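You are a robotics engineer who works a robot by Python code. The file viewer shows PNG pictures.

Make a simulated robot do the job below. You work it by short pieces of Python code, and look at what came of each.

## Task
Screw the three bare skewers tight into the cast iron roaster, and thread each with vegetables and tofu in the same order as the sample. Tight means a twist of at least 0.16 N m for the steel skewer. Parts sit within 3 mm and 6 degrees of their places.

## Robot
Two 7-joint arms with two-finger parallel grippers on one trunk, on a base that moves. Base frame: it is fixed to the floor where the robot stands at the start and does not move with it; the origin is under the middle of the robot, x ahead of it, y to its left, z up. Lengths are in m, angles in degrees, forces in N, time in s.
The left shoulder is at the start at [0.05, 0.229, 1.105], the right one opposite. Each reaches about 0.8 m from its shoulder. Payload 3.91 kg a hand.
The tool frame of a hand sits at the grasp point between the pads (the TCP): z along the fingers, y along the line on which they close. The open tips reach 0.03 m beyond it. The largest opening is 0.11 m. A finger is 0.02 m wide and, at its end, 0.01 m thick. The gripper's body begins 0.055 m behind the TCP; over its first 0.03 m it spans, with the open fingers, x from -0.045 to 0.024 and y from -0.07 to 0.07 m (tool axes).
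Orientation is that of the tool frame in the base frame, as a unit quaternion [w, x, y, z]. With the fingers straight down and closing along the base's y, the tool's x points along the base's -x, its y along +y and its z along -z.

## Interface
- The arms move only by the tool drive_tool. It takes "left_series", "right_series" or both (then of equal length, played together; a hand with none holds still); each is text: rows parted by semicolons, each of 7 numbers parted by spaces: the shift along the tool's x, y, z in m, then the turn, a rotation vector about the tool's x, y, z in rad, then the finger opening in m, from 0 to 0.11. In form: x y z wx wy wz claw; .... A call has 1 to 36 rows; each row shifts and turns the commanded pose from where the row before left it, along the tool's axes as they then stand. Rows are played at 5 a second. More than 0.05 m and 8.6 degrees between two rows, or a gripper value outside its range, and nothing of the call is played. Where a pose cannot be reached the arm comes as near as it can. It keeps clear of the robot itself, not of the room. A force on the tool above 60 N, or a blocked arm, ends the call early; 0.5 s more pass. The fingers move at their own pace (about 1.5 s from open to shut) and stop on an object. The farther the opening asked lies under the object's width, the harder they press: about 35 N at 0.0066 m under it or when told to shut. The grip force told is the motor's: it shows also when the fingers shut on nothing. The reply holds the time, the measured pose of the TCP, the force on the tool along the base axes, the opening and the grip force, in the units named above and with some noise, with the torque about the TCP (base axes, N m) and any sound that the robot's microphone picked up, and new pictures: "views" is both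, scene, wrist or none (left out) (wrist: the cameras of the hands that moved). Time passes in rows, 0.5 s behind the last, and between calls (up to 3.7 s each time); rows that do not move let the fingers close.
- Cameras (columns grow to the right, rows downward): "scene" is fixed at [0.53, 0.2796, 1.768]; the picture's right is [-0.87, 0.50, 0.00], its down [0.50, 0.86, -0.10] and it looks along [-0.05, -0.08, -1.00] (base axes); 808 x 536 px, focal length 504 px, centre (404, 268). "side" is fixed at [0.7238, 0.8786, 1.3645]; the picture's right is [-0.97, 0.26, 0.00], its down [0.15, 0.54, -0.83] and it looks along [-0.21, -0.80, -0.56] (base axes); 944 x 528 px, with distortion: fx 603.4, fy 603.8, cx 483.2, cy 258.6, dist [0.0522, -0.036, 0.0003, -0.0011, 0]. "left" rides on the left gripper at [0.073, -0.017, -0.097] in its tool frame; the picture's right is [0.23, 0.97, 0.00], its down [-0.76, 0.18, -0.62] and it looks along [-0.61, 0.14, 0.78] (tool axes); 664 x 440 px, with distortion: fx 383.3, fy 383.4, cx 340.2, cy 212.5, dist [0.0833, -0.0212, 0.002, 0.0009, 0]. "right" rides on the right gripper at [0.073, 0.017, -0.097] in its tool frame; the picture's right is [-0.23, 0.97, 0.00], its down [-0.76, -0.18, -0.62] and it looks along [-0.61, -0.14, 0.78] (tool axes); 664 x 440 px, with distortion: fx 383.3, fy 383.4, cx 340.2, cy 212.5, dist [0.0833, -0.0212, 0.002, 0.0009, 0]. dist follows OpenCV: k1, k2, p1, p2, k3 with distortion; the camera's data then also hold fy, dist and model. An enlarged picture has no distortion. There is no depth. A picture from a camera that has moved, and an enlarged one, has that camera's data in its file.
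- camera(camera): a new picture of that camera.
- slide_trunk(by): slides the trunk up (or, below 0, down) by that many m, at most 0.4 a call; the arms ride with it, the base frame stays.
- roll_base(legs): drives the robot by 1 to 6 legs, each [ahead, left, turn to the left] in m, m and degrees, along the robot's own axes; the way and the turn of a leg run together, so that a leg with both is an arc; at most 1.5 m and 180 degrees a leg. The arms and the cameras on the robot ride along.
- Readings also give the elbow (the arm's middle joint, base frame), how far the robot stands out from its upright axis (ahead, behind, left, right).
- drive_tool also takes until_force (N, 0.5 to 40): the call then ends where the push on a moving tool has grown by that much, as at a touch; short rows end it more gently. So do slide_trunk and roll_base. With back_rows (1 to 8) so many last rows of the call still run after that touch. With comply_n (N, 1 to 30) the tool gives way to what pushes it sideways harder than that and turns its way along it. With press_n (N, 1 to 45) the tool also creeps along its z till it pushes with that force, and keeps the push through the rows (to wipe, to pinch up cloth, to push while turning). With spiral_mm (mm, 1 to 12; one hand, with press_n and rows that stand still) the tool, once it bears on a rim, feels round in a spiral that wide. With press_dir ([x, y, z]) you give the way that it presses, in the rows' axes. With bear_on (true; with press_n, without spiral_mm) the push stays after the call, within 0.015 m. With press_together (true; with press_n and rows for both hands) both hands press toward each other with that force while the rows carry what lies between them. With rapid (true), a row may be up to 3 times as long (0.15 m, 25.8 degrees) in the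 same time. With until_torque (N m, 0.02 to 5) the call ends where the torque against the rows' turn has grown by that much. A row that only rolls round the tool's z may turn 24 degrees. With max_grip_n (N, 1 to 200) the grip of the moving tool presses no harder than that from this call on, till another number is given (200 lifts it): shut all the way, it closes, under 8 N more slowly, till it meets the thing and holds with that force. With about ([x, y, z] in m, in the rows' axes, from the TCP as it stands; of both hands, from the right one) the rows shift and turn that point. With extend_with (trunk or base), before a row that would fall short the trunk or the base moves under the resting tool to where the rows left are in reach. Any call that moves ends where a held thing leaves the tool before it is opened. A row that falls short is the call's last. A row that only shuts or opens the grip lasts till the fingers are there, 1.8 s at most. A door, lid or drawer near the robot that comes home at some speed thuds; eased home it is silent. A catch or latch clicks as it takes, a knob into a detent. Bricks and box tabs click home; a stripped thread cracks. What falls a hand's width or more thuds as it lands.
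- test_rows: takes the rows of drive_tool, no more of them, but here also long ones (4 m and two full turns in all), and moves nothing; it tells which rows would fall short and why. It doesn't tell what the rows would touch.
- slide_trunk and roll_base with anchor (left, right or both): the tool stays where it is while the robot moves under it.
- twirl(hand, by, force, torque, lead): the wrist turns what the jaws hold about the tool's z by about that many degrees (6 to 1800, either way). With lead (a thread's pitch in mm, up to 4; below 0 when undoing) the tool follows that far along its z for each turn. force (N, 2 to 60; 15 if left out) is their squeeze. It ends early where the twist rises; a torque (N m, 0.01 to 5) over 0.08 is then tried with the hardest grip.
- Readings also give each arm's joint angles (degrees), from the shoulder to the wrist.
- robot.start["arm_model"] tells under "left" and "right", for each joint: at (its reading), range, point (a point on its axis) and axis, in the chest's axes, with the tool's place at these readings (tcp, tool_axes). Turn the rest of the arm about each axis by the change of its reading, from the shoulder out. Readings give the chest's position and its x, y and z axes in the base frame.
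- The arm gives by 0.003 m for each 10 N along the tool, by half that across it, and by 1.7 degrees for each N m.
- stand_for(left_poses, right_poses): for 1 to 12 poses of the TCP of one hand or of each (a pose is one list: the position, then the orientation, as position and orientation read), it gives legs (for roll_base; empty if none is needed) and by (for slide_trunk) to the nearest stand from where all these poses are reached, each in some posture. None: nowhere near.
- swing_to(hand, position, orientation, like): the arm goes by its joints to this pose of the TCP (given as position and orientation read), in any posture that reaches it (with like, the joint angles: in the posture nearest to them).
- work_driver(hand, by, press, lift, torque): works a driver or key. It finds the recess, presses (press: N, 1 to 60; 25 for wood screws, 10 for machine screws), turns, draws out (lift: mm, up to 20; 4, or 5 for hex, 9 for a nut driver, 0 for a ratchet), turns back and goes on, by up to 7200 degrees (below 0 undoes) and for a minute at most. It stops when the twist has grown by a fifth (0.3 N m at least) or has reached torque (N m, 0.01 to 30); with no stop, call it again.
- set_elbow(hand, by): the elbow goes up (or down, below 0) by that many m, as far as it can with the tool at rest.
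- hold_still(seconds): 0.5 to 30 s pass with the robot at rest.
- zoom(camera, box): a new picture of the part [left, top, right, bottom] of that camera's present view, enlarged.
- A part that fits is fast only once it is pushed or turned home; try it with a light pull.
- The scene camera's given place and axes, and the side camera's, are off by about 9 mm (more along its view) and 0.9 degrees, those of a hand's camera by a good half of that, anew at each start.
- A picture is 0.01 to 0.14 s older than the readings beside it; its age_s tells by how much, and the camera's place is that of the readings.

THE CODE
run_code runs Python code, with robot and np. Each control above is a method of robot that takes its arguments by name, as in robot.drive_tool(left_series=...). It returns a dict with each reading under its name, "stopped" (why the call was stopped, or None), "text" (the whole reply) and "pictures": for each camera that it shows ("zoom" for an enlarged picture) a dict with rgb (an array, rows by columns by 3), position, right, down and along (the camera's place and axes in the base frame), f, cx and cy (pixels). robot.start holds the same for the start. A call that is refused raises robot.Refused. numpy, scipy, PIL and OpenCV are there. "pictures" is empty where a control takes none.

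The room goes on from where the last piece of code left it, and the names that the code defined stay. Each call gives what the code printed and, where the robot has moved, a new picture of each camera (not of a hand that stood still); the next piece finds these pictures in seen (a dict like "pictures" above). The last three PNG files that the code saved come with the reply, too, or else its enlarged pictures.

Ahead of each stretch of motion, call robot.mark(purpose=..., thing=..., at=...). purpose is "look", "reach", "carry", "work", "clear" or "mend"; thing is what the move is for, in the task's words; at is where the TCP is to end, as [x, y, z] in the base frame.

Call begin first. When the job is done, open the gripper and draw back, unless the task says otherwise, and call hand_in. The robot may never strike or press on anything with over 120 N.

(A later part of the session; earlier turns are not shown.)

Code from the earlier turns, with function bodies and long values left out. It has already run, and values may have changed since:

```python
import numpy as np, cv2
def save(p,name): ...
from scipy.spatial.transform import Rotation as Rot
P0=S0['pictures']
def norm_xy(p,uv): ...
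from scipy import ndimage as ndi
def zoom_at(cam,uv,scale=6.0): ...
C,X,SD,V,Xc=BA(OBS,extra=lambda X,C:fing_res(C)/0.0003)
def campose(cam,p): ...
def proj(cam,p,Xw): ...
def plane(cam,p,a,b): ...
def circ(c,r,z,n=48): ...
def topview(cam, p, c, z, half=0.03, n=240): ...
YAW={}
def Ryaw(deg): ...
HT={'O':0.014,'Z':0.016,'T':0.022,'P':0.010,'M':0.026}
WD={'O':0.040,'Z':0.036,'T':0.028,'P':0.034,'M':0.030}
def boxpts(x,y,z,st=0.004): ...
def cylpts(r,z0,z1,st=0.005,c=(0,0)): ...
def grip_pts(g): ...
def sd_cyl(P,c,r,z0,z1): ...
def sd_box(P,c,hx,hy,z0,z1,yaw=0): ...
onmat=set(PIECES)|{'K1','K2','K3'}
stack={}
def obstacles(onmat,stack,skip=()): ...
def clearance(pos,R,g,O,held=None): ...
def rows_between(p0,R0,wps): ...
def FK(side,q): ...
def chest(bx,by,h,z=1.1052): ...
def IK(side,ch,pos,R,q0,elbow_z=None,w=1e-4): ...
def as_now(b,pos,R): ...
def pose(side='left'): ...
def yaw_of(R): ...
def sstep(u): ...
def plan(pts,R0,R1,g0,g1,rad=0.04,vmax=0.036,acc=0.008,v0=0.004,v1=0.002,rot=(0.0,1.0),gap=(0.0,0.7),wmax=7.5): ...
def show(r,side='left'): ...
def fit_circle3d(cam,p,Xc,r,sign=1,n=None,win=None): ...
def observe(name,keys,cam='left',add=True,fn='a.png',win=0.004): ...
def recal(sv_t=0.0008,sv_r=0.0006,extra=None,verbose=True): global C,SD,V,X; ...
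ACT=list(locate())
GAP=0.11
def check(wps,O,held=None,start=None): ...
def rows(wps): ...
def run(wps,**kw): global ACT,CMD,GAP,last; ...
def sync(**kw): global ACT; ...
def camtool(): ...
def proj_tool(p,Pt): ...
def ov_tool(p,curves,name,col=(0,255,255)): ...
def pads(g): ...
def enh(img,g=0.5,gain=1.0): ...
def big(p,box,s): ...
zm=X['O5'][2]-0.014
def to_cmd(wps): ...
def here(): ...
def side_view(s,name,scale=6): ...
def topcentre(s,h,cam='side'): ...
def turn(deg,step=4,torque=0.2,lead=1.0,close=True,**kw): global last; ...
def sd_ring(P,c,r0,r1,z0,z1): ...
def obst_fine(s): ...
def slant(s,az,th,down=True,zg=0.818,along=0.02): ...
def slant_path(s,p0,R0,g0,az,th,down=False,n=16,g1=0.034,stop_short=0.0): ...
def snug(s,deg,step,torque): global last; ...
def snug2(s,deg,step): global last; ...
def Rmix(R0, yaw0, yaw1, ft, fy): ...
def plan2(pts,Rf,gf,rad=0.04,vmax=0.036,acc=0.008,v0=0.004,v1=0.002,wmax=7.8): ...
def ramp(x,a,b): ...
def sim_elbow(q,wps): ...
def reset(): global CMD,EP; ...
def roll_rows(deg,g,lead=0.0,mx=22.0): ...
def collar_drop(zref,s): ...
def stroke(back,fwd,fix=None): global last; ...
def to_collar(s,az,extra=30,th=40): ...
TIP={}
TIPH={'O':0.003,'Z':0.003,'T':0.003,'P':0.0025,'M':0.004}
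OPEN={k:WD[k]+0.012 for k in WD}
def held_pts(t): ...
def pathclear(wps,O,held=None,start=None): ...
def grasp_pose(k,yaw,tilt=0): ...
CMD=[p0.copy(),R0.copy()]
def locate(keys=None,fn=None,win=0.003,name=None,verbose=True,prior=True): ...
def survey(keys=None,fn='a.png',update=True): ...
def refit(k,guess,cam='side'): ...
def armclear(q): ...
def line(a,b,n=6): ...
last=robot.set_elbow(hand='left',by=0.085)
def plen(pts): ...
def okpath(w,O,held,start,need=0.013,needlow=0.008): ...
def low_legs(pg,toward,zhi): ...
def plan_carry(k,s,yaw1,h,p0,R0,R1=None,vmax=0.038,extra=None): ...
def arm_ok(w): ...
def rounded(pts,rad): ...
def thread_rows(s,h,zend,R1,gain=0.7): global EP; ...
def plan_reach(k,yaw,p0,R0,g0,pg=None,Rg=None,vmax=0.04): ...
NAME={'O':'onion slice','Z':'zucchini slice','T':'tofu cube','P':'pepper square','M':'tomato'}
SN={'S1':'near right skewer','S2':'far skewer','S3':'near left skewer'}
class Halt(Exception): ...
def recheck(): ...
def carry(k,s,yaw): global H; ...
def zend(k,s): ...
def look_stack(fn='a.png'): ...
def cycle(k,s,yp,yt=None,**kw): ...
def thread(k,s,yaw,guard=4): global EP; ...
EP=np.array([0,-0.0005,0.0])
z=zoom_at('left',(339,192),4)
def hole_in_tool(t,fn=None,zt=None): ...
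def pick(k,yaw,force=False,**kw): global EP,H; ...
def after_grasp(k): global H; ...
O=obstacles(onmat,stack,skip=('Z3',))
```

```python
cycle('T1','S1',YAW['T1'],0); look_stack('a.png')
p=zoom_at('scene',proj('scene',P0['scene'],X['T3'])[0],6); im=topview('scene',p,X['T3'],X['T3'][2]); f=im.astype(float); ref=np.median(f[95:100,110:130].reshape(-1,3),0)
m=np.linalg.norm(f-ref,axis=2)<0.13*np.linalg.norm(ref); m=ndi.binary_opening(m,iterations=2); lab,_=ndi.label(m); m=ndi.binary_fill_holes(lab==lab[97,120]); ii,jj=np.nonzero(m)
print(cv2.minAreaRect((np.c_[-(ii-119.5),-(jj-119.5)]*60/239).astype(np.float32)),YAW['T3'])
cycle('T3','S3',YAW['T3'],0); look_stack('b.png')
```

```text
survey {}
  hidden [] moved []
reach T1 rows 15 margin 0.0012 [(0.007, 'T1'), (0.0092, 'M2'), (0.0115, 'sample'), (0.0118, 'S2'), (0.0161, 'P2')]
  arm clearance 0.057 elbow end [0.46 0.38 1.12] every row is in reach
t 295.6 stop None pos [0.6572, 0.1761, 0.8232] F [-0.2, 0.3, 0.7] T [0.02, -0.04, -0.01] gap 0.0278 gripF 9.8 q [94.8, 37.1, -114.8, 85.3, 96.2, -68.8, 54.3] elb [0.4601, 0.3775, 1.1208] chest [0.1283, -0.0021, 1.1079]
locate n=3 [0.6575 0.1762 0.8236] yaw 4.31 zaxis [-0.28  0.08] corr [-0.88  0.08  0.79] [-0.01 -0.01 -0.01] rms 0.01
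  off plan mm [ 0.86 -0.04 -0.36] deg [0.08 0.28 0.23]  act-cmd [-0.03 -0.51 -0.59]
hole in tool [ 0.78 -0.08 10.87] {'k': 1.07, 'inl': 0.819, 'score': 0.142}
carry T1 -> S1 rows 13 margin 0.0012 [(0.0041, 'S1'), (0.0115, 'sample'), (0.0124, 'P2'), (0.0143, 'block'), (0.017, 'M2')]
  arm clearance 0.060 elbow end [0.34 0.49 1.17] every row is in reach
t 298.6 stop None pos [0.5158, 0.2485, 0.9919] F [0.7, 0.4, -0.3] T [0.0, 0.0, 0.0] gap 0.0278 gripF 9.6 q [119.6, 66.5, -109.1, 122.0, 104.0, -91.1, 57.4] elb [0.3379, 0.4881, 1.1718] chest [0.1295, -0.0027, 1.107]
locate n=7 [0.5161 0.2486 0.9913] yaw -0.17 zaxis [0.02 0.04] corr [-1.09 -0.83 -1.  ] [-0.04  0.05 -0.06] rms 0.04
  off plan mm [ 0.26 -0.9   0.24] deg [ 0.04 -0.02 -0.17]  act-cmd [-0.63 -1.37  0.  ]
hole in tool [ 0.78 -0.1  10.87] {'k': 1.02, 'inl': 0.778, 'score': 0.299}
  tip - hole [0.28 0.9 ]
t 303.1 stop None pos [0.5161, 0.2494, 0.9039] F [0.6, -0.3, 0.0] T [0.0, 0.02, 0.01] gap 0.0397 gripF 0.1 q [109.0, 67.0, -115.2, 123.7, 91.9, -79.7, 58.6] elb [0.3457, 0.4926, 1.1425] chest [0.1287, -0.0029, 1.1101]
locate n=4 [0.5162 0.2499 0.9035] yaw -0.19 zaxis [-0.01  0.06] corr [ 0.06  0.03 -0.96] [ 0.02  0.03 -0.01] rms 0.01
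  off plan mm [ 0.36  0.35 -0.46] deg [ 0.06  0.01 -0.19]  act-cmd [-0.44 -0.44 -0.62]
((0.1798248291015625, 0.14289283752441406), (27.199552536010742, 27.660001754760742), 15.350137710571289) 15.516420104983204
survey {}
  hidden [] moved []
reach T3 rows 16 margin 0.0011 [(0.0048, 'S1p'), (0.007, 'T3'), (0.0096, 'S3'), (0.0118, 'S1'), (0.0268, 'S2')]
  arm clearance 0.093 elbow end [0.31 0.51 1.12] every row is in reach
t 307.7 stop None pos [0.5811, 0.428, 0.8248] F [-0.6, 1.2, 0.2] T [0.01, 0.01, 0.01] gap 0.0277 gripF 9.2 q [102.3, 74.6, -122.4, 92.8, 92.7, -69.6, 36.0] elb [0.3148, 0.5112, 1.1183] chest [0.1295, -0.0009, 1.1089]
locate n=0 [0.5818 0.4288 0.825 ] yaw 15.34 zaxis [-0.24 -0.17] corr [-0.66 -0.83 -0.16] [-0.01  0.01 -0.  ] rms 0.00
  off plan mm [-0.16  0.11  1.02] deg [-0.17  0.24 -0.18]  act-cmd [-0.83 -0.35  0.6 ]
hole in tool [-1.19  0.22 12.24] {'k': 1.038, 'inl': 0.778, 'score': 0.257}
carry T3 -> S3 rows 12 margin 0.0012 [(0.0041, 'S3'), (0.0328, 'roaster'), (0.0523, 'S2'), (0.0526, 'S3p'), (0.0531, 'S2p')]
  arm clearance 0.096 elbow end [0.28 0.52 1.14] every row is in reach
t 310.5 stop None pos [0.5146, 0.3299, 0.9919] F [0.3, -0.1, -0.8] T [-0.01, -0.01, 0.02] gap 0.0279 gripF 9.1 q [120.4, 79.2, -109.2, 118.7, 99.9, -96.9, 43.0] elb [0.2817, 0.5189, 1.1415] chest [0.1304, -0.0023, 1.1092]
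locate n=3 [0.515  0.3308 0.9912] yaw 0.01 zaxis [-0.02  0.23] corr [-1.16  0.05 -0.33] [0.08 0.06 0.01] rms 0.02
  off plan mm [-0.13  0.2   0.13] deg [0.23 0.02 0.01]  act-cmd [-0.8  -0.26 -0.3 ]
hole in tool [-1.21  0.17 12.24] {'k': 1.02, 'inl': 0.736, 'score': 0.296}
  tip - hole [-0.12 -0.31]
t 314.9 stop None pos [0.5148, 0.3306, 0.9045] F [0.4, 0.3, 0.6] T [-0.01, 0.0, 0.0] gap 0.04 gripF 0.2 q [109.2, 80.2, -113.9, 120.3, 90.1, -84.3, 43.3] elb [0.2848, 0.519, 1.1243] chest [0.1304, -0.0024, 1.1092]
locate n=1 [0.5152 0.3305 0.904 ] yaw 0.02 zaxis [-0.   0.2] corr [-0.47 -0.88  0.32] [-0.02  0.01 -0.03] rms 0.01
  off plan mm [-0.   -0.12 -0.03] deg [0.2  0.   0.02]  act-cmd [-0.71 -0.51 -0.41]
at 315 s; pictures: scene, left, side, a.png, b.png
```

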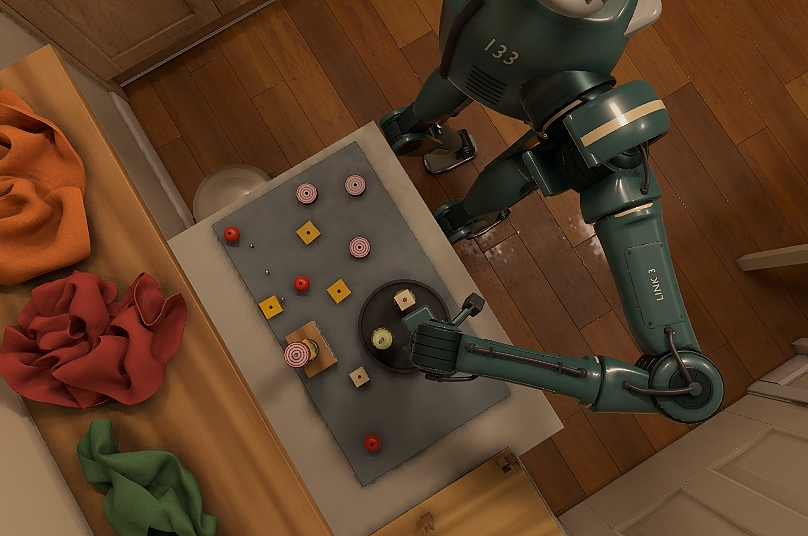

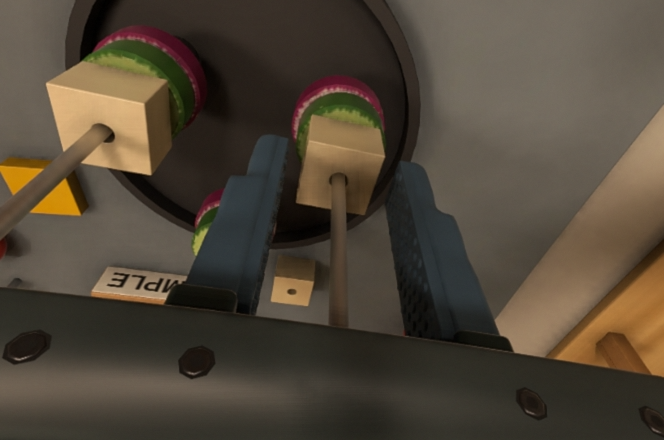

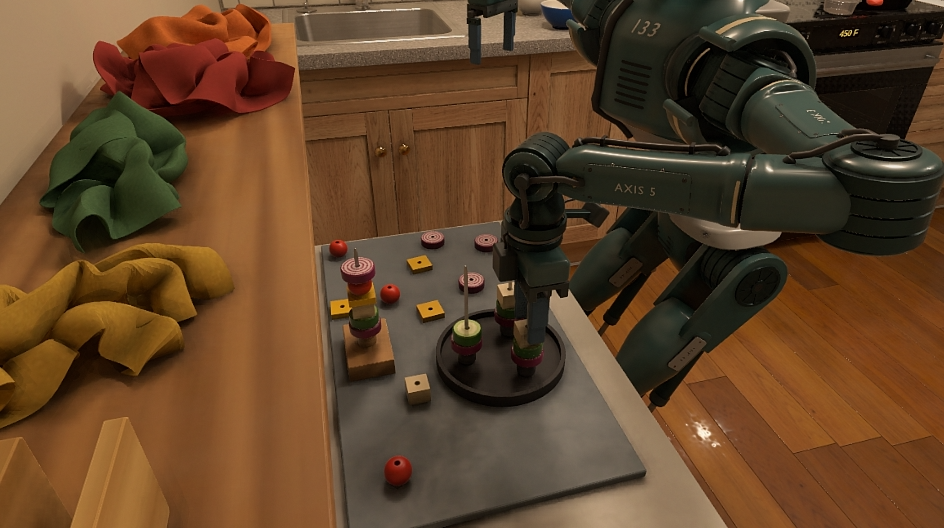

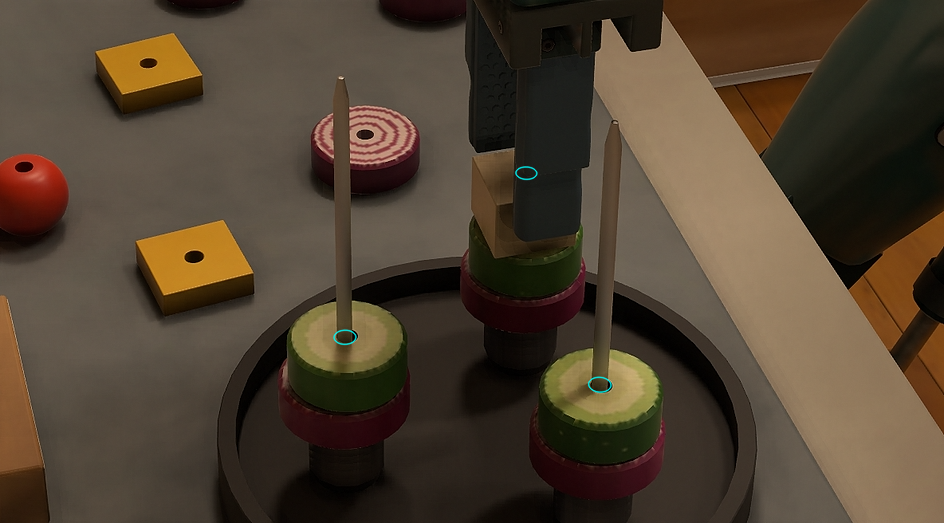

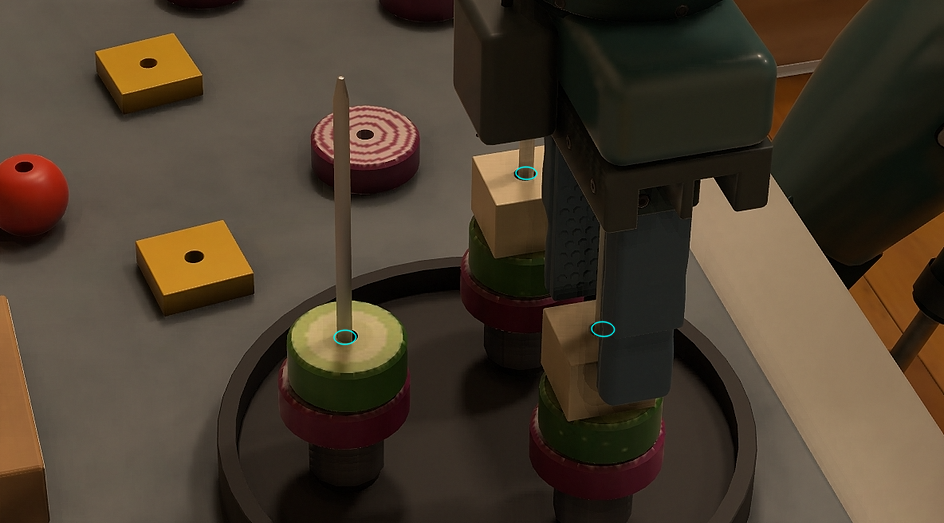

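```python
def plan_reach(k,yaw,p0,R0,g0,pg=None,Rg=None,vmax=0.04):
    t=k[0]
    if pg is None: pg,Rg=grasp_pose(k,yaw)
    O=obstacles(onmat,stack,skip=(k,)); O[k]=(sd_cyl,(X[k],WD[t]/2-0.001,zm,zm+HT[t])); wv=Rot.from_matrix(R0.T@Rg).as_rotvec(); best=None
    for zhi in (1.005,1.014,1.024):
        cands=sorted(low_legs(pg,p0[:2],zhi),key=lambda c:plen(c[0]+[np.r_[p0[:2],zhi]]))
        for pts,rad in cands:
            for r1 in (0.05,0.14):
                w=plan2([p0,np.r_[p0[:2],zhi]]+pts[::-1],lambda x,L:R0@Rot.from_rotvec(wv*ramp(x,0.02,L-r1)).as_matrix(),lambda x,L:g0+(OPEN[t]-g0)*ramp(x,0.08,L-0.06),rad=[(0.03,0.03)]+rad[::-1],vmax=vmax,acc=0.007)
                i0=next(i for i,x in enumerate(w) if x[0][2]>p0[2]+0.015)
                m,pc=okpath(w[i0+1:],O,None,w[i0],need=0.012,ends_from=[w[-1]])
                if best is None or m>best[0]: best=(m,pc,w)
                if m>=0 or np.linalg.norm(wv)<0.1: break
            if m>=0: break
        if m>=0: break
    m,pc,w=best; print('reach',k,'rows',len(w),'margin %.4f'%m,pc[:5]); return w,m
def okpath(w,O,held,start,need=0.013,needlow=0.008,ends_from=None):
    ends={}
    for p,R,g in (ends_from or (start,w[-1])):
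        for d,k in clearance(p,R,g,O,held): ends[k]=min(ends.get(k,1),d)
    pc=pathclear(w,O,held,start); tall=lambda k:k[0] in'Ss'
    return min(d-min(need if tall(k) else needlow,ends[k]-0.0012) for d,k in pc),pc
def carry(k,s,yaw):
    global H
    p0,R0=here(); w,m=plan_carry(k,s,yaw,H,p0,R0)
    if m<-0.0005 or not arm_ok(w): raise Halt('path')
    robot.mark(purpose='carry',thing=NAME[k[0]]+' onto the '+SN[s],at=[float(TIP[s][0]),float(TIP[s][1]),float(zend(k,s))])
    run(w); sync(); h,i=hole_in_tool(k[0],zt=H[2]); tt=(TIP[s]-ACT[0])@ACT[1]; print('  tip - hole',((tt-h)[:2]*1000).round(2))
    if last['stopped'] or i['inl']<0.6 or np.linalg.norm(h-H)>0.0012 or np.linalg.norm((tt-h)[:2])>0.0025: raise Halt('hover')
    H=h
O=obstacles(onmat,stack,skip=('T2',)); print([(round(d,4),k) for d,k in clearance(*grasp_pose('T2',YAW['T2']-90),OPEN['T'],O)[:5]])
cycle('T2','S2',YAW['T2']-90,-90); look_stack('a.png')
```

```text
[(0.0079, 'roaster'), (0.0113, 'S2'), (0.0239, 'S2p'), (0.0297, 'sample'), (0.0358, 'block')]
survey {}
  hidden [] moved []
reach T2 rows 20 margin 0.0007 [(0.007, 'T2'), (0.0079, 'roaster'), (0.0108, 'S2'), (0.0169, 'S3'), (0.0179, 'S2p')]
  arm clearance 0.059 elbow end [0.4  0.45 1.11] every row is in reach
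t 320.2 stop None pos [0.6605, 0.3285, 0.8236] F [-0.2, -0.1, 0.3] T [0.03, 0.01, 0.01] gap 0.0278 gripF 10.1 q [96.0, 54.1, -116.0, 82.2, 96.5, -69.9, -59.2] elb [0.4066, 0.4512, 1.1182] chest [0.1287, -0.0016, 1.1038]
locate n=0 [0.6607 0.3282 0.8231] yaw -89.18 zaxis [-0.06  0.25] corr [-0.19  0.33  0.52] [-0.  0. -0.] rms 0.00
  off plan mm [ 0.69  0.8  -0.85] deg [ 0.25  0.06 -0.15]  act-cmd [-0.    0.31 -1.27]
hole in tool [ 0.25 -0.15 10.34] {'k': 1.072, 'inl': 0.889, 'score': 0.285}
carry T2 -> S2 rows 12 margin 0.0012 [(0.0042, 'S2'), (0.0137, 'roaster'), (0.0285, 'S2p'), (0.0297, 'sample'), (0.0331, 'block')]
  arm clearance 0.064 elbow end [0.36 0.48 1.17] every row is in reach
t 323.0 stop None pos [0.5866, 0.2879, 0.9909] F [0.1, -0.3, -0.9] T [-0.01, -0.01, 0.02] gap 0.0278 gripF 9.5 q [115.9, 63.2, -108.8, 104.5, 102.2, -91.5, -46.7] elb [0.3529, 0.4789, 1.1698] chest [0.1291, -0.0023, 1.106]
locate n=3 [0.5868 0.2892 0.9906] yaw -90.12 zaxis [-0.04 -0.09] corr [-0.7   0.07 -0.02] [ 0.05  0.04 -0.02] rms 0.01
  off plan mm [ 0.47  0.49 -0.56] deg [-0.09  0.04 -0.12]  act-cmd [-0.22  0.   -0.98]
hole in tool [ 0.22 -0.1  10.34] {'k': 1.068, 'inl': 0.889, 'score': 0.3}
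  tip - hole [-0.4 -0.5]
t 327.4 stop None pos [0.5862, 0.2876, 0.9045] F [-0.2, -0.7, -0.1] T [0.0, 0.0, 0.03] gap 0.0398 gripF 0.1 q [106.5, 63.7, -113.0, 106.3, 94.8, -80.2, -45.6] elb [0.3612, 0.4827, 1.1443] chest [0.1294, -0.0028, 1.1071]
locate n=1 [0.5867 0.2888 0.9037] yaw -90.20 zaxis [-0.11 -0.18] corr [-0.45 -0.49  0.05] [ 0.02  0.01 -0.  ] rms 0.01
  off plan mm [ 0.37  0.01 -0.25] deg [-0.18  0.11 -0.2 ]  act-cmd [-0.15 -0.3  -0.84]
at 327 s; pictures: scene, left, side, a.png
```

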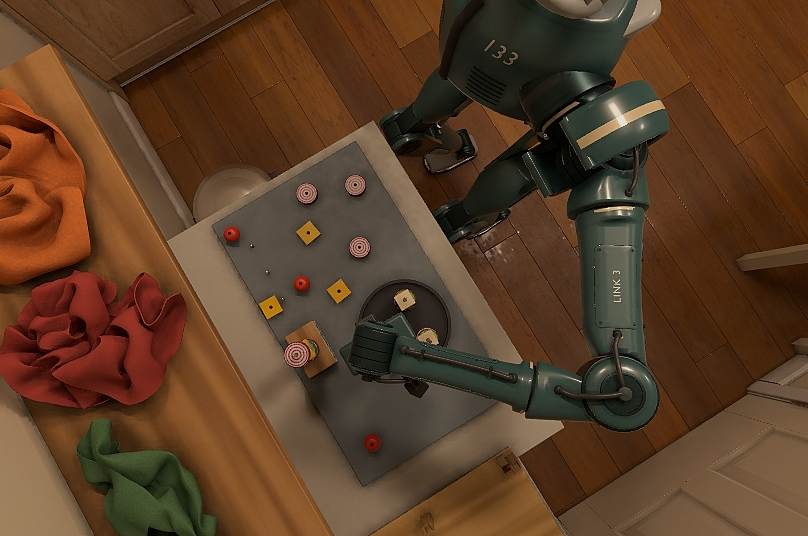

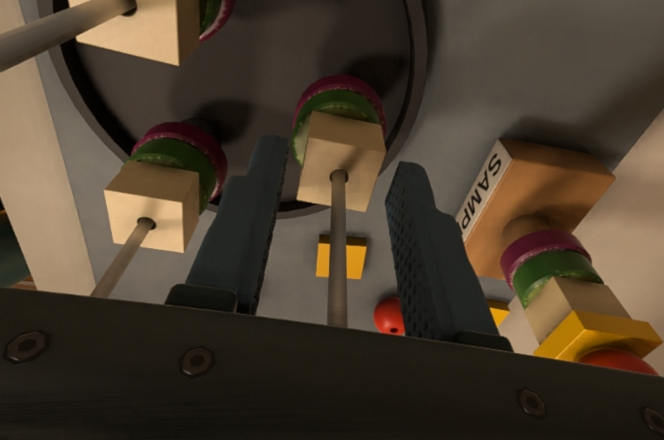

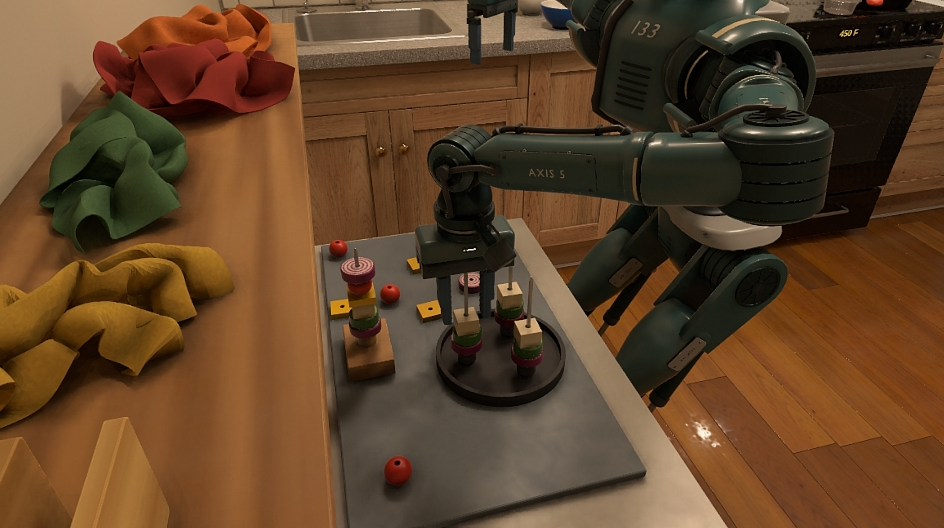

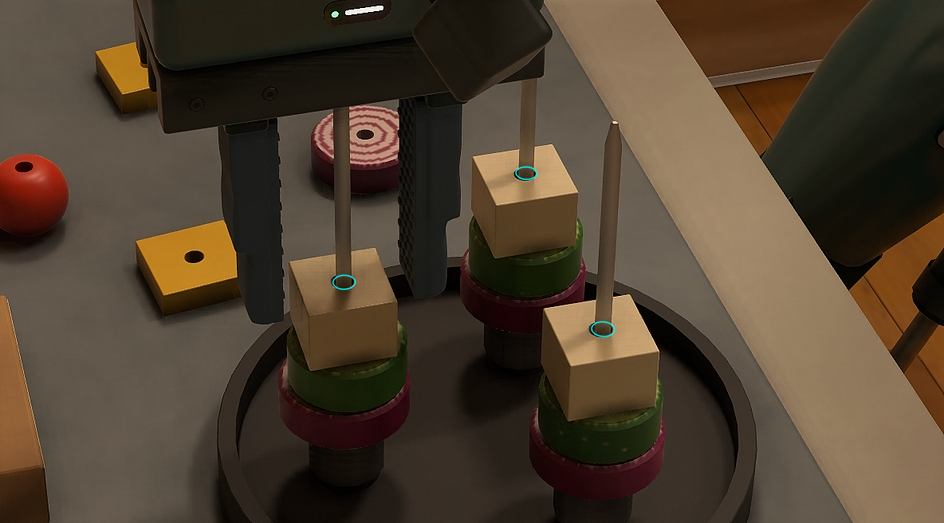

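```python
cycle('P1','S1',YAW['P1'],0); look_stack('a.png')
cycle('P2','S3',YAW['P2'],0); look_stack('b.png')
```

```text
survey {}
  hidden [] moved []
reach P1 rows 20 margin 0.0012 [(0.007, 'P1'), (0.0173, 'S2'), (0.0261, 'O2'), (0.0296, 'S2p'), (0.0381, 'S1')]
  arm clearance 0.093 elbow end [0.5  0.29 1.13] every row is in reach
t 333.1 stop None pos [0.6052, 0.04, 0.8242] F [-1.0, 0.0, -0.1] T [0.01, 0.02, 0.0] gap 0.0334 gripF 8.6 q [97.7, 19.8, -117.8, 89.8, 98.2, -65.3, 79.6] elb [0.4942, 0.2912, 1.1381] chest [0.1292, -0.003, 1.1065]
locate n=1 [0.6061 0.0406 0.824 ] yaw 9.29 zaxis [-0.1   0.24] corr [ 0.71 -1.16  0.81] [-0.   -0.02 -0.05] rms 0.01
  off plan mm [-0.71 -0.38  0.56] deg [0.24 0.1  0.07]  act-cmd [-1.13 -0.77 -0.07]
hole in tool [-0.62  0.   23.26] {'k': 1.051, 'inl': 0.833, 'score': 0.194}
carry P1 -> S1 rows 14 margin 0.0012 [(0.0041, 'S1'), (0.0299, 'O2'), (0.0523, 'S3'), (0.056, 'O5'), (0.0568, 'S2')]
  arm clearance 0.100 elbow end [0.34 0.49 1.18] every row is in reach
t 336.2 stop None pos [0.515, 0.2493, 0.9915] F [0.6, 0.0, -0.4] T [0.0, -0.02, 0.0] gap 0.0334 gripF 8.3 q [124.1, 66.0, -114.7, 122.2, 105.1, -89.0, 56.8] elb [0.3375, 0.4889, 1.1829] chest [0.1291, -0.0036, 1.1088]
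locate n=5 [0.5146 0.2492 0.9916] yaw -0.16 zaxis [-0.22 -0.04] corr [-0.54 -1.57  0.13] [-0.08 -0.02 -0.04] rms 0.02
  off plan mm [ 0.09 -0.27  1.05] deg [-0.04  0.22 -0.16]  act-cmd [-0.33 -0.66  0.41]
hole in tool [-6.600e-01 -1.000e-02  2.326e+01] {'k': 1.025, 'inl': 0.694, 'score': 0.3}
  tip - hole [-0.02  0.3 ]
t 340.3 stop None pos [0.5147, 0.2478, 0.9108] F [-0.5, 0.3, -0.3] T [0.03, 0.0, 0.0] gap 0.0464 gripF 0.1 q [116.6, 65.8, -121.6, 123.9, 95.2, -78.5, 58.4] elb [0.3461, 0.4903, 1.1597] chest [0.1294, -0.0022, 1.1053]
locate n=3 [0.5149 0.2491 0.9108] yaw -0.12 zaxis [-0.29  0.05] corr [-0.59  0.22 -0.93] [ 0.05  0.02 -0.01] rms 0.01
  off plan mm [ 0.46 -0.39 -0.44] deg [ 0.05  0.29 -0.12]  act-cmd [ 0.06 -0.87 -0.76]
survey {}
  hidden [] moved []
reach P2 rows 15 margin 0.0012 [(0.007, 'P2'), (0.0183, 'S1'), (0.0203, 'roaster'), (0.0252, 'S1p'), (0.0262, 'M2')]
  arm clearance 0.066 elbow end [0.45 0.39 1.14] every row is in reach
t 345.0 stop None pos [0.6121, 0.1694, 0.8233] F [0.1, 0.5, 0.3] T [-0.02, -0.01, -0.01] gap 0.0337 gripF 6.9 q [99.2, 39.8, -120.4, 97.4, 94.5, -64.9, 65.6] elb [0.4536, 0.3909, 1.1383] chest [0.1294, -0.0024, 1.1099]
locate n=1 [0.6127 0.1689 0.8231] yaw 7.02 zaxis [-0.07 -0.13] corr [-0.78 -0.38  0.19] [-0.01  0.01 -0.01] rms 0.01
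  off plan mm [-0.33  0.04 -0.29] deg [-0.13  0.07 -0.27]  act-cmd [-0.51 -0.59 -0.98]
hole in tool [-0.4  -0.08 22.38] {'k': 1.032, 'inl': 0.792, 'score': 0.298}
carry P2 -> S3 rows 13 margin 0.0001 [(0.0041, 'S3'), (0.0131, 'S2'), (0.019, 'S1'), (0.0259, 'roaster'), (0.0285, 'S2p')]
  arm clearance 0.071 elbow end [0.28 0.52 1.15] every row is in reach
t 348.0 stop None pos [0.5159, 0.3318, 0.9904] F [-0.4, -0.3, -0.2] T [-0.01, 0.0, 0.01] gap 0.0337 gripF 7.4 q [127.0, 78.6, -116.1, 118.1, 101.2, -95.8, 42.2] elb [0.2831, 0.5182, 1.1488] chest [0.1283, -0.0032, 1.1062]
locate n=2 [0.5165 0.3313 0.9913] yaw -0.33 zaxis [-0.16 -0.11] corr [-1.01 -0.51  0.16] [-0.06  0.03  0.03] rms 0.05
  off plan mm [0.49 0.43 0.74] deg [-0.11  0.16 -0.33]  act-cmd [ 0.31 -0.2   0.04]
hole in tool [-0.38 -0.09 22.38] {'k': 1.028, 'inl': 0.778, 'score': 0.3}
  tip - hole [ 0.35 -0.35]
t 352.1 stop None pos [0.5155, 0.3311, 0.9095] F [-0.6, 0.2, 0.2] T [-0.02, 0.0, 0.0] gap 0.0458 gripF 0.1 q [117.5, 79.5, -121.8, 120.0, 91.8, -83.6, 42.8] elb [0.286, 0.5183, 1.1337] chest [0.1294, -0.0025, 1.1093]
locate n=0 [0.516  0.3309 0.9106] yaw -0.16 zaxis [0.03 0.01] corr [-0.52  0.18 -1.07] [0.   0.02 0.  ] rms 0.00
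  off plan mm [0.03 0.02 0.19] deg [ 0.01 -0.03 -0.16]  act-cmd [ 0.02 -0.46 -0.28]
at 352 s; pictures: scene, left, side, a.png, b.png
```

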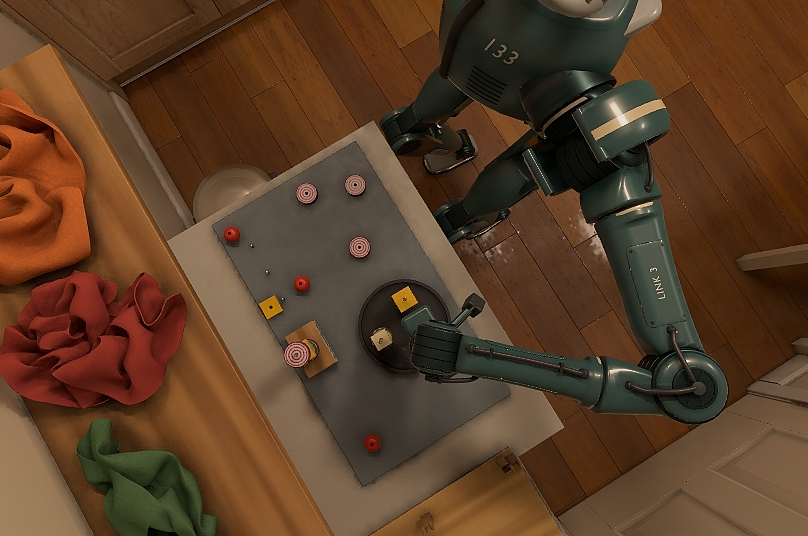

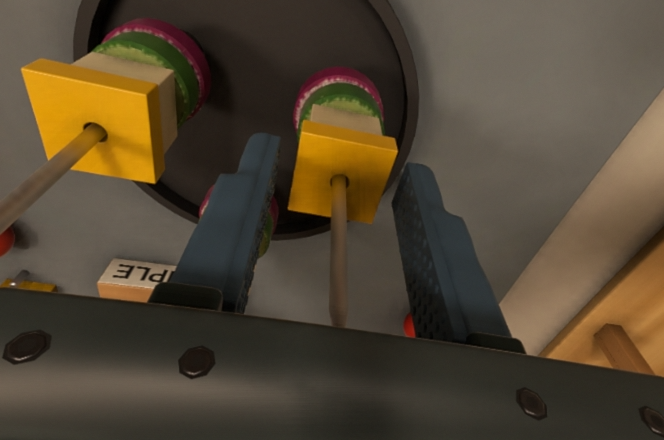

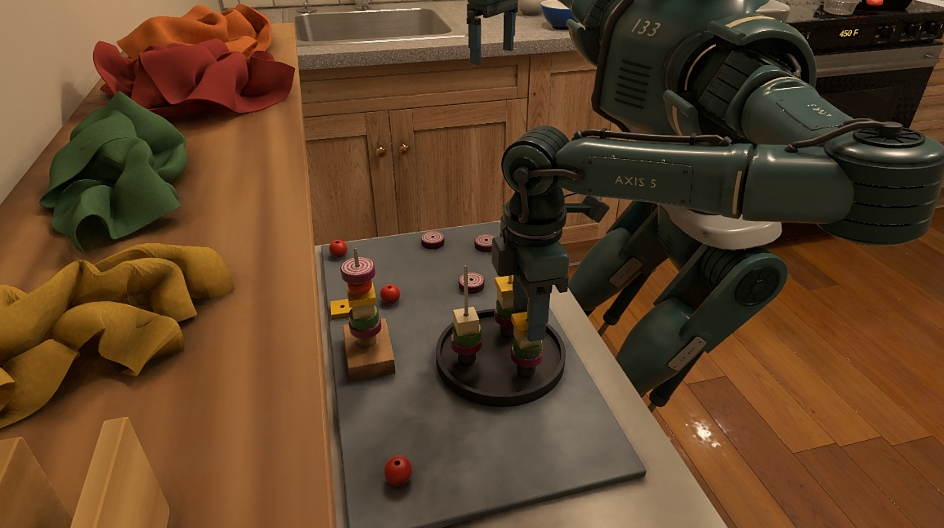

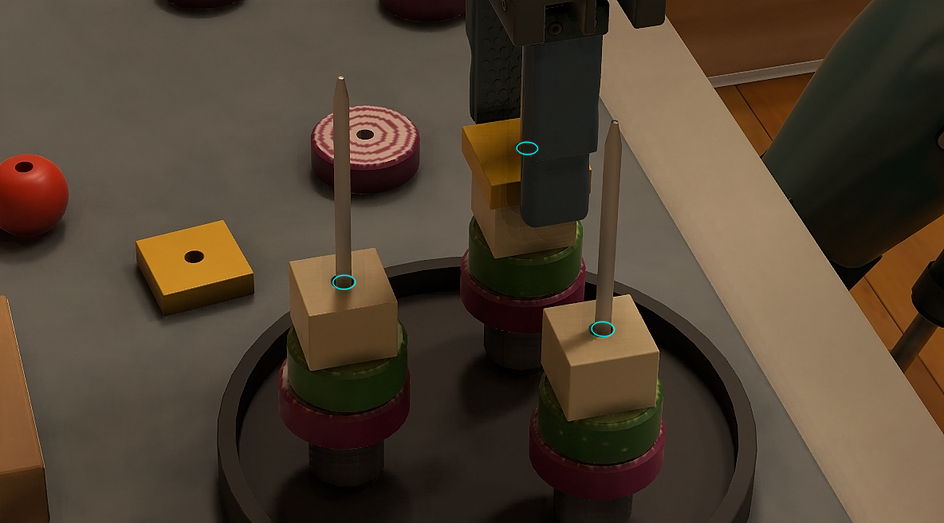

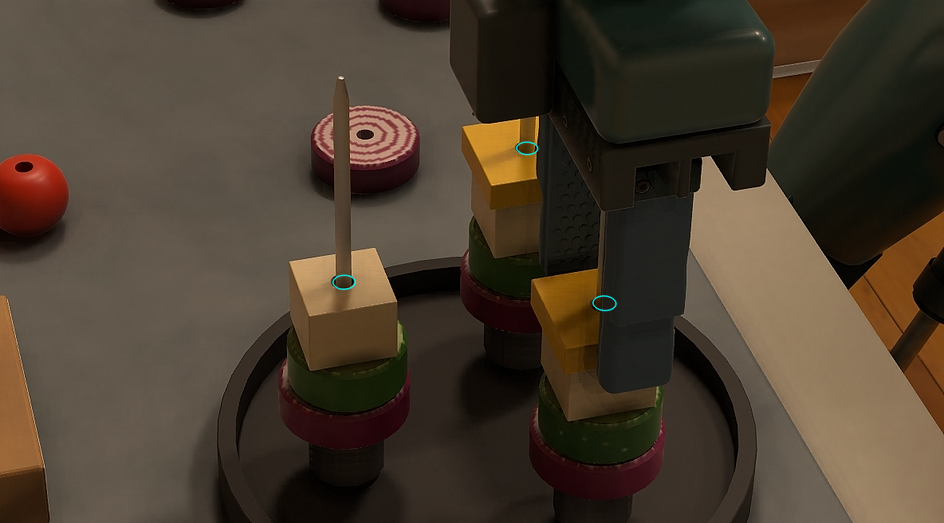

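```python
def pick_round(k,yaw,Rg=None,pg=None):
    global H,EP
    hidden,moved=recheck()
    if (k in hidden or moved): raise Halt('check '+k)
    if pg is None: pg,Rg=grasp_pose(k,yaw)
    p0,R0=here(); w,m=plan_reach(k,yaw,p0,R0,GAP,pg=pg,Rg=Rg)
    if m<-0.0005 or not arm_ok(w): raise Halt('path')
    while w[-2][0][2]<pg[2]+0.009: w.pop()
    w[-1]=(pg+[0,0,0.005],Rg,w[-1][2])
    robot.mark(purpose='reach',thing=NAME[k[0]],at=[float(v) for v in pg])
    run(w); sync(); e=ACT[0]-CMD[0]; e0=EP.copy(); EP=np.r_[EP[:2]+0.75*(e[:2]-EP[:2]),EP[2]]
    run([(pg+[0,0,0.002],Rg,WD[k[0]]+0.008),(pg,Rg,WD[k[0]]+0.006),(pg,Rg,0.0)],max_grip_n=8); onmat.discard(k); sync()
    CMD0=CMD[0].copy(); EP=e0
    if last['stopped'] or abs(last['left_finger_gap']-WD[k[0]])>0.003: raise Halt('grasp')
O=obstacles(onmat,stack,skip=('M2',))
for y in (-30,-15,0,15): print(y,[(round(d,4),k) for d,k in clearance(*grasp_pose('M2',y),OPEN['M'],O)[:3]])
pick_round('M2',-5); after_grasp('M2'); print('map says',((X['M2']-ACT[0])@ACT[1]*1000).round(2)); hole_in_tool('M','a.png',zt=H[2])
```

```text
-30 [(0.0244, 'pin2'), (0.0293, 'sample'), (0.0323, 'P3')]
-15 [(0.03, 'sample'), (0.0306, 'pin2'), (0.0381, 'block')]
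0 [(0.0269, 'sample'), (0.0365, 'pin2'), (0.0368, 'block')]
15 [(0.0345, 'sample'), (0.0361, 'pin2'), (0.037, 'pin1')]
survey {}
  hidden [] moved []
reach M2 rows 17 margin 0.0012 [(0.007, 'M2'), (0.0156, 'S2'), (0.0178, 'S3'), (0.0178, 'sample'), (0.0251, 'S3p')]
  arm clearance 0.081 elbow end [0.48 0.33 1.12] every row is in reach
t 355.7 stop None pos [0.666, 0.1199, 0.8298] F [-0.4, 0.6, 0.4] T [-0.01, -0.02, 0.03] gap 0.0418 gripF 0.0 q [97.3, 27.5, -118.0, 80.8, 101.0, -67.2, 48.6] elb [0.4831, 0.3301, 1.1329] chest [0.1294, -0.0016, 1.105]
locate n=1 [0.6662 0.1213 0.8293] yaw -4.86 zaxis [0.06 0.3 ] corr [-0.51 -0.28  0.25] [-0.    0.01  0.01] rms 0.01
  off plan mm [-0.24  0.5  -0.65] deg [ 0.3  -0.06  0.14]  act-cmd [-0.32 -0.05 -1.14]
t 357.2 stop None pos [0.6656, 0.1205, 0.8256] F [0.0, 0.0, -0.4] T [-0.01, -0.02, 0.01] gap 0.0284 gripF 10.5 q [96.8, 27.3, -118.0, 80.4, 100.7, -67.0, 48.3] elb [0.4851, 0.3275, 1.1291] chest [0.1293, -0.0016, 1.105]
locate n=1 [0.6666 0.1207 0.8249] yaw -5.05 zaxis [0.02 0.23] corr [-0.7  -0.19  1.19] [-0.   -0.01 -0.  ] rms 0.00
  off plan mm [ 0.16 -0.08 -0.07] deg [ 0.23 -0.02 -0.05]  act-cmd [-0.1  -0.26 -0.56]
hole in tool [-0.31  0.03  7.93] {'k': 1.002, 'inl': 0.708, 'score': 0.086}
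map says [0.16 0.04 7.93]
hole in tool [-0.3   0.03  7.93] {'k': 1.006, 'inl': 0.708, 'score': 0.086}
at 357 s; pictures: scene, left, side, a.png
```

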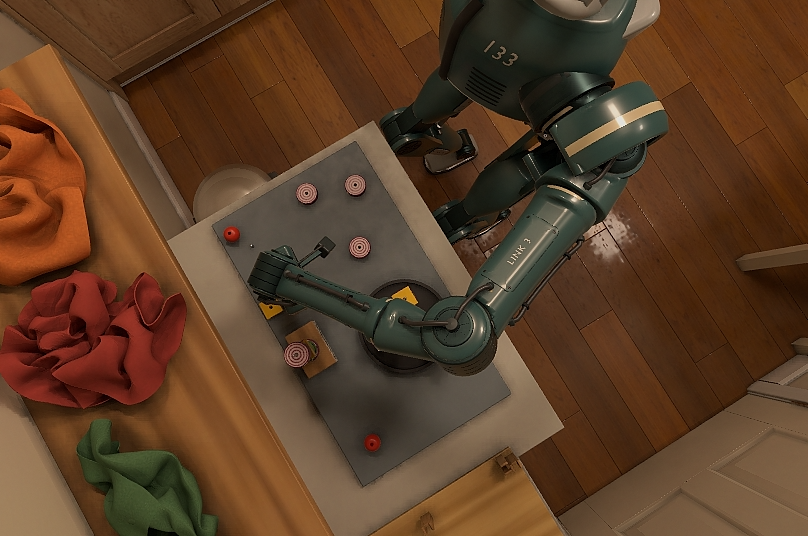

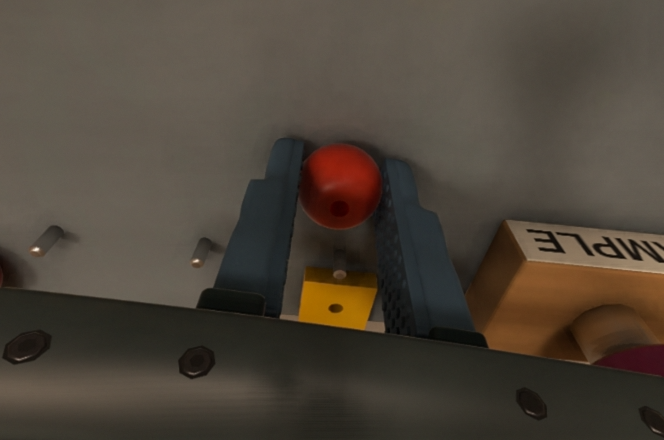

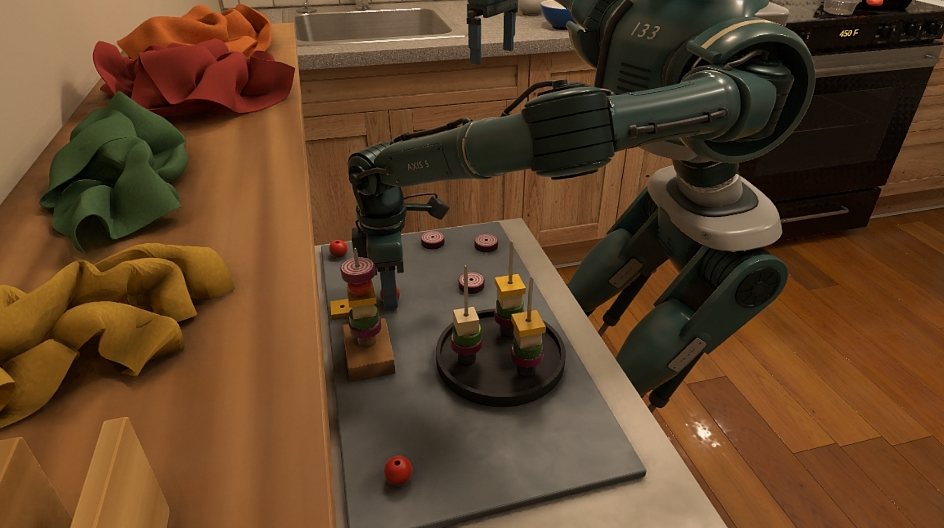

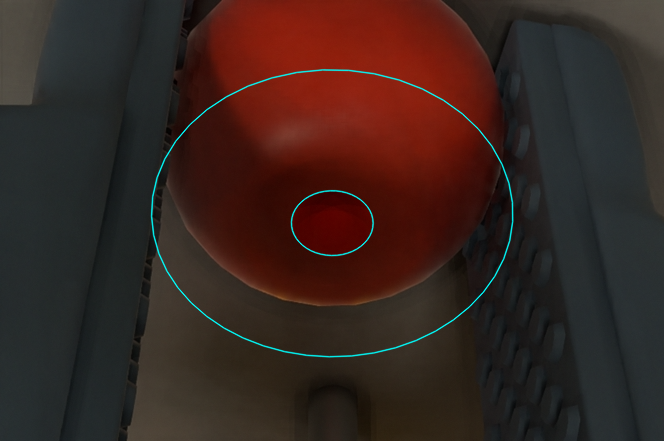

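```python
carry('M2','S1',-5); thread('M2','S1',-5); look_stack('a.png')
p0,R0=here(); w,m=plan_reach('P3',YAW['P3'],p0,R0,GAP); arm_ok(w); print(np.array([x[0] for x in w]).round(3))
O=obstacles(onmat,stack,skip=('P3',))
for p,R,g in w[-7:]: print([(round(d,4),k) for d,k in clearance(p,R,g,O)[:3]])
```

```text
carry M2 -> S1 rows 13 margin 0.0012 [(0.0041, 'S1'), (0.0233, 'sample'), (0.0287, 'pin2'), (0.0371, 'shelf'), (0.0408, 'P3')]
  arm clearance 0.090 elbow end [0.33 0.49 1.18] every row is in reach
t 360.2 stop None pos [0.5142, 0.2493, 0.9919] F [-0.5, 0.1, 0.1] T [-0.04, 0.0, 0.0] gap 0.0283 gripF 9.7 q [124.6, 66.1, -114.6, 122.4, 105.1, -89.3, 52.0] elb [0.3353, 0.4918, 1.1824] chest [0.1294, -0.0015, 1.1073]
locate n=3 [0.5138 0.2496 0.9929] yaw -5.08 zaxis [0.12 0.24] corr [-0.31 -0.57 -0.18] [-0.06  0.03  0.13] rms 0.01
  off plan mm [-1.04  0.09  0.83] deg [ 0.24 -0.12 -0.08]  act-cmd [-1.12 -0.45  0.34]
hole in tool [-0.33  0.07  7.93] {'k': 0.989, 'inl': 1.0, 'score': 0.3}
  tip - hole [-0.95 -0.21]
t 363.9 stop None pos [0.5148, 0.249, 0.9236] F [0.1, 0.2, -0.1] T [0.04, -0.01, -0.01] gap 0.0421 gripF 0.1 q [118.0, 66.0, -120.9, 124.1, 96.3, -80.0, 53.3] elb [0.3428, 0.4924, 1.1637] chest [0.1278, -0.0023, 1.1056]
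locate n=2 [0.5148 0.2492 0.922 ] yaw -5.11 zaxis [-0.07  0.26] corr [-1.34 -0.44  0.33] [-0.03  0.05 -0.  ] rms 0.00
  off plan mm [ 0.05 -0.26  0.05] deg [ 0.26  0.07 -0.11]  act-cmd [-0.39 -0.77 -0.19]
reach P3 rows 17 margin -0.0003 [(0.007, 'P3'), (0.0117, 'shelf'), (0.0121, 'S1p'), (0.0143, 'sample'), (0.018, 'S1')]
  arm clearance 0.059 elbow end [0.5  0.28 1.1 ] every row is in reach
[[0.515 0.249 0.929]
 [0.515 0.249 0.944]
 [0.515 0.249 0.965]
 [0.516 0.249 0.992]
 [0.524 0.242 1.009]
 [0.541 0.227 1.014]
 [0.566 0.207 1.003]
 [0.589 0.187 0.978]
 [0.61  0.169 0.95 ]
 [0.631 0.151 0.921]
 [0.652 0.134 0.892]
 [0.673 0.12  0.868]
 [0.699 0.119 0.855]
 [0.723 0.125 0.85 ]
 [0.738 0.128 0.841]
 [0.74  0.128 0.829]
 [0.74  0.128 0.823]]
[(0.0249, 'sample'), (0.0448, 'samplerod'), (0.0479, 'shelf')]
[(0.0255, 'sample'), (0.0269, 'shelf'), (0.0446, 'block')]
[(0.0117, 'shelf'), (0.0243, 'sample'), (0.0257, 'pin2')]
[(0.0165, 'shelf'), (0.018, 'sample'), (0.0254, 'pin2')]
[(0.0144, 'sample'), (0.0241, 'pin2'), (0.026, 'shelf')]
[(0.0143, 'sample'), (0.0233, 'pin2'), (0.0279, 'block')]
[(0.0143, 'sample'), (0.0233, 'pin2'), (0.0261, 'block')]
at 364 s; pictures: scene, left, side, a.png
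```

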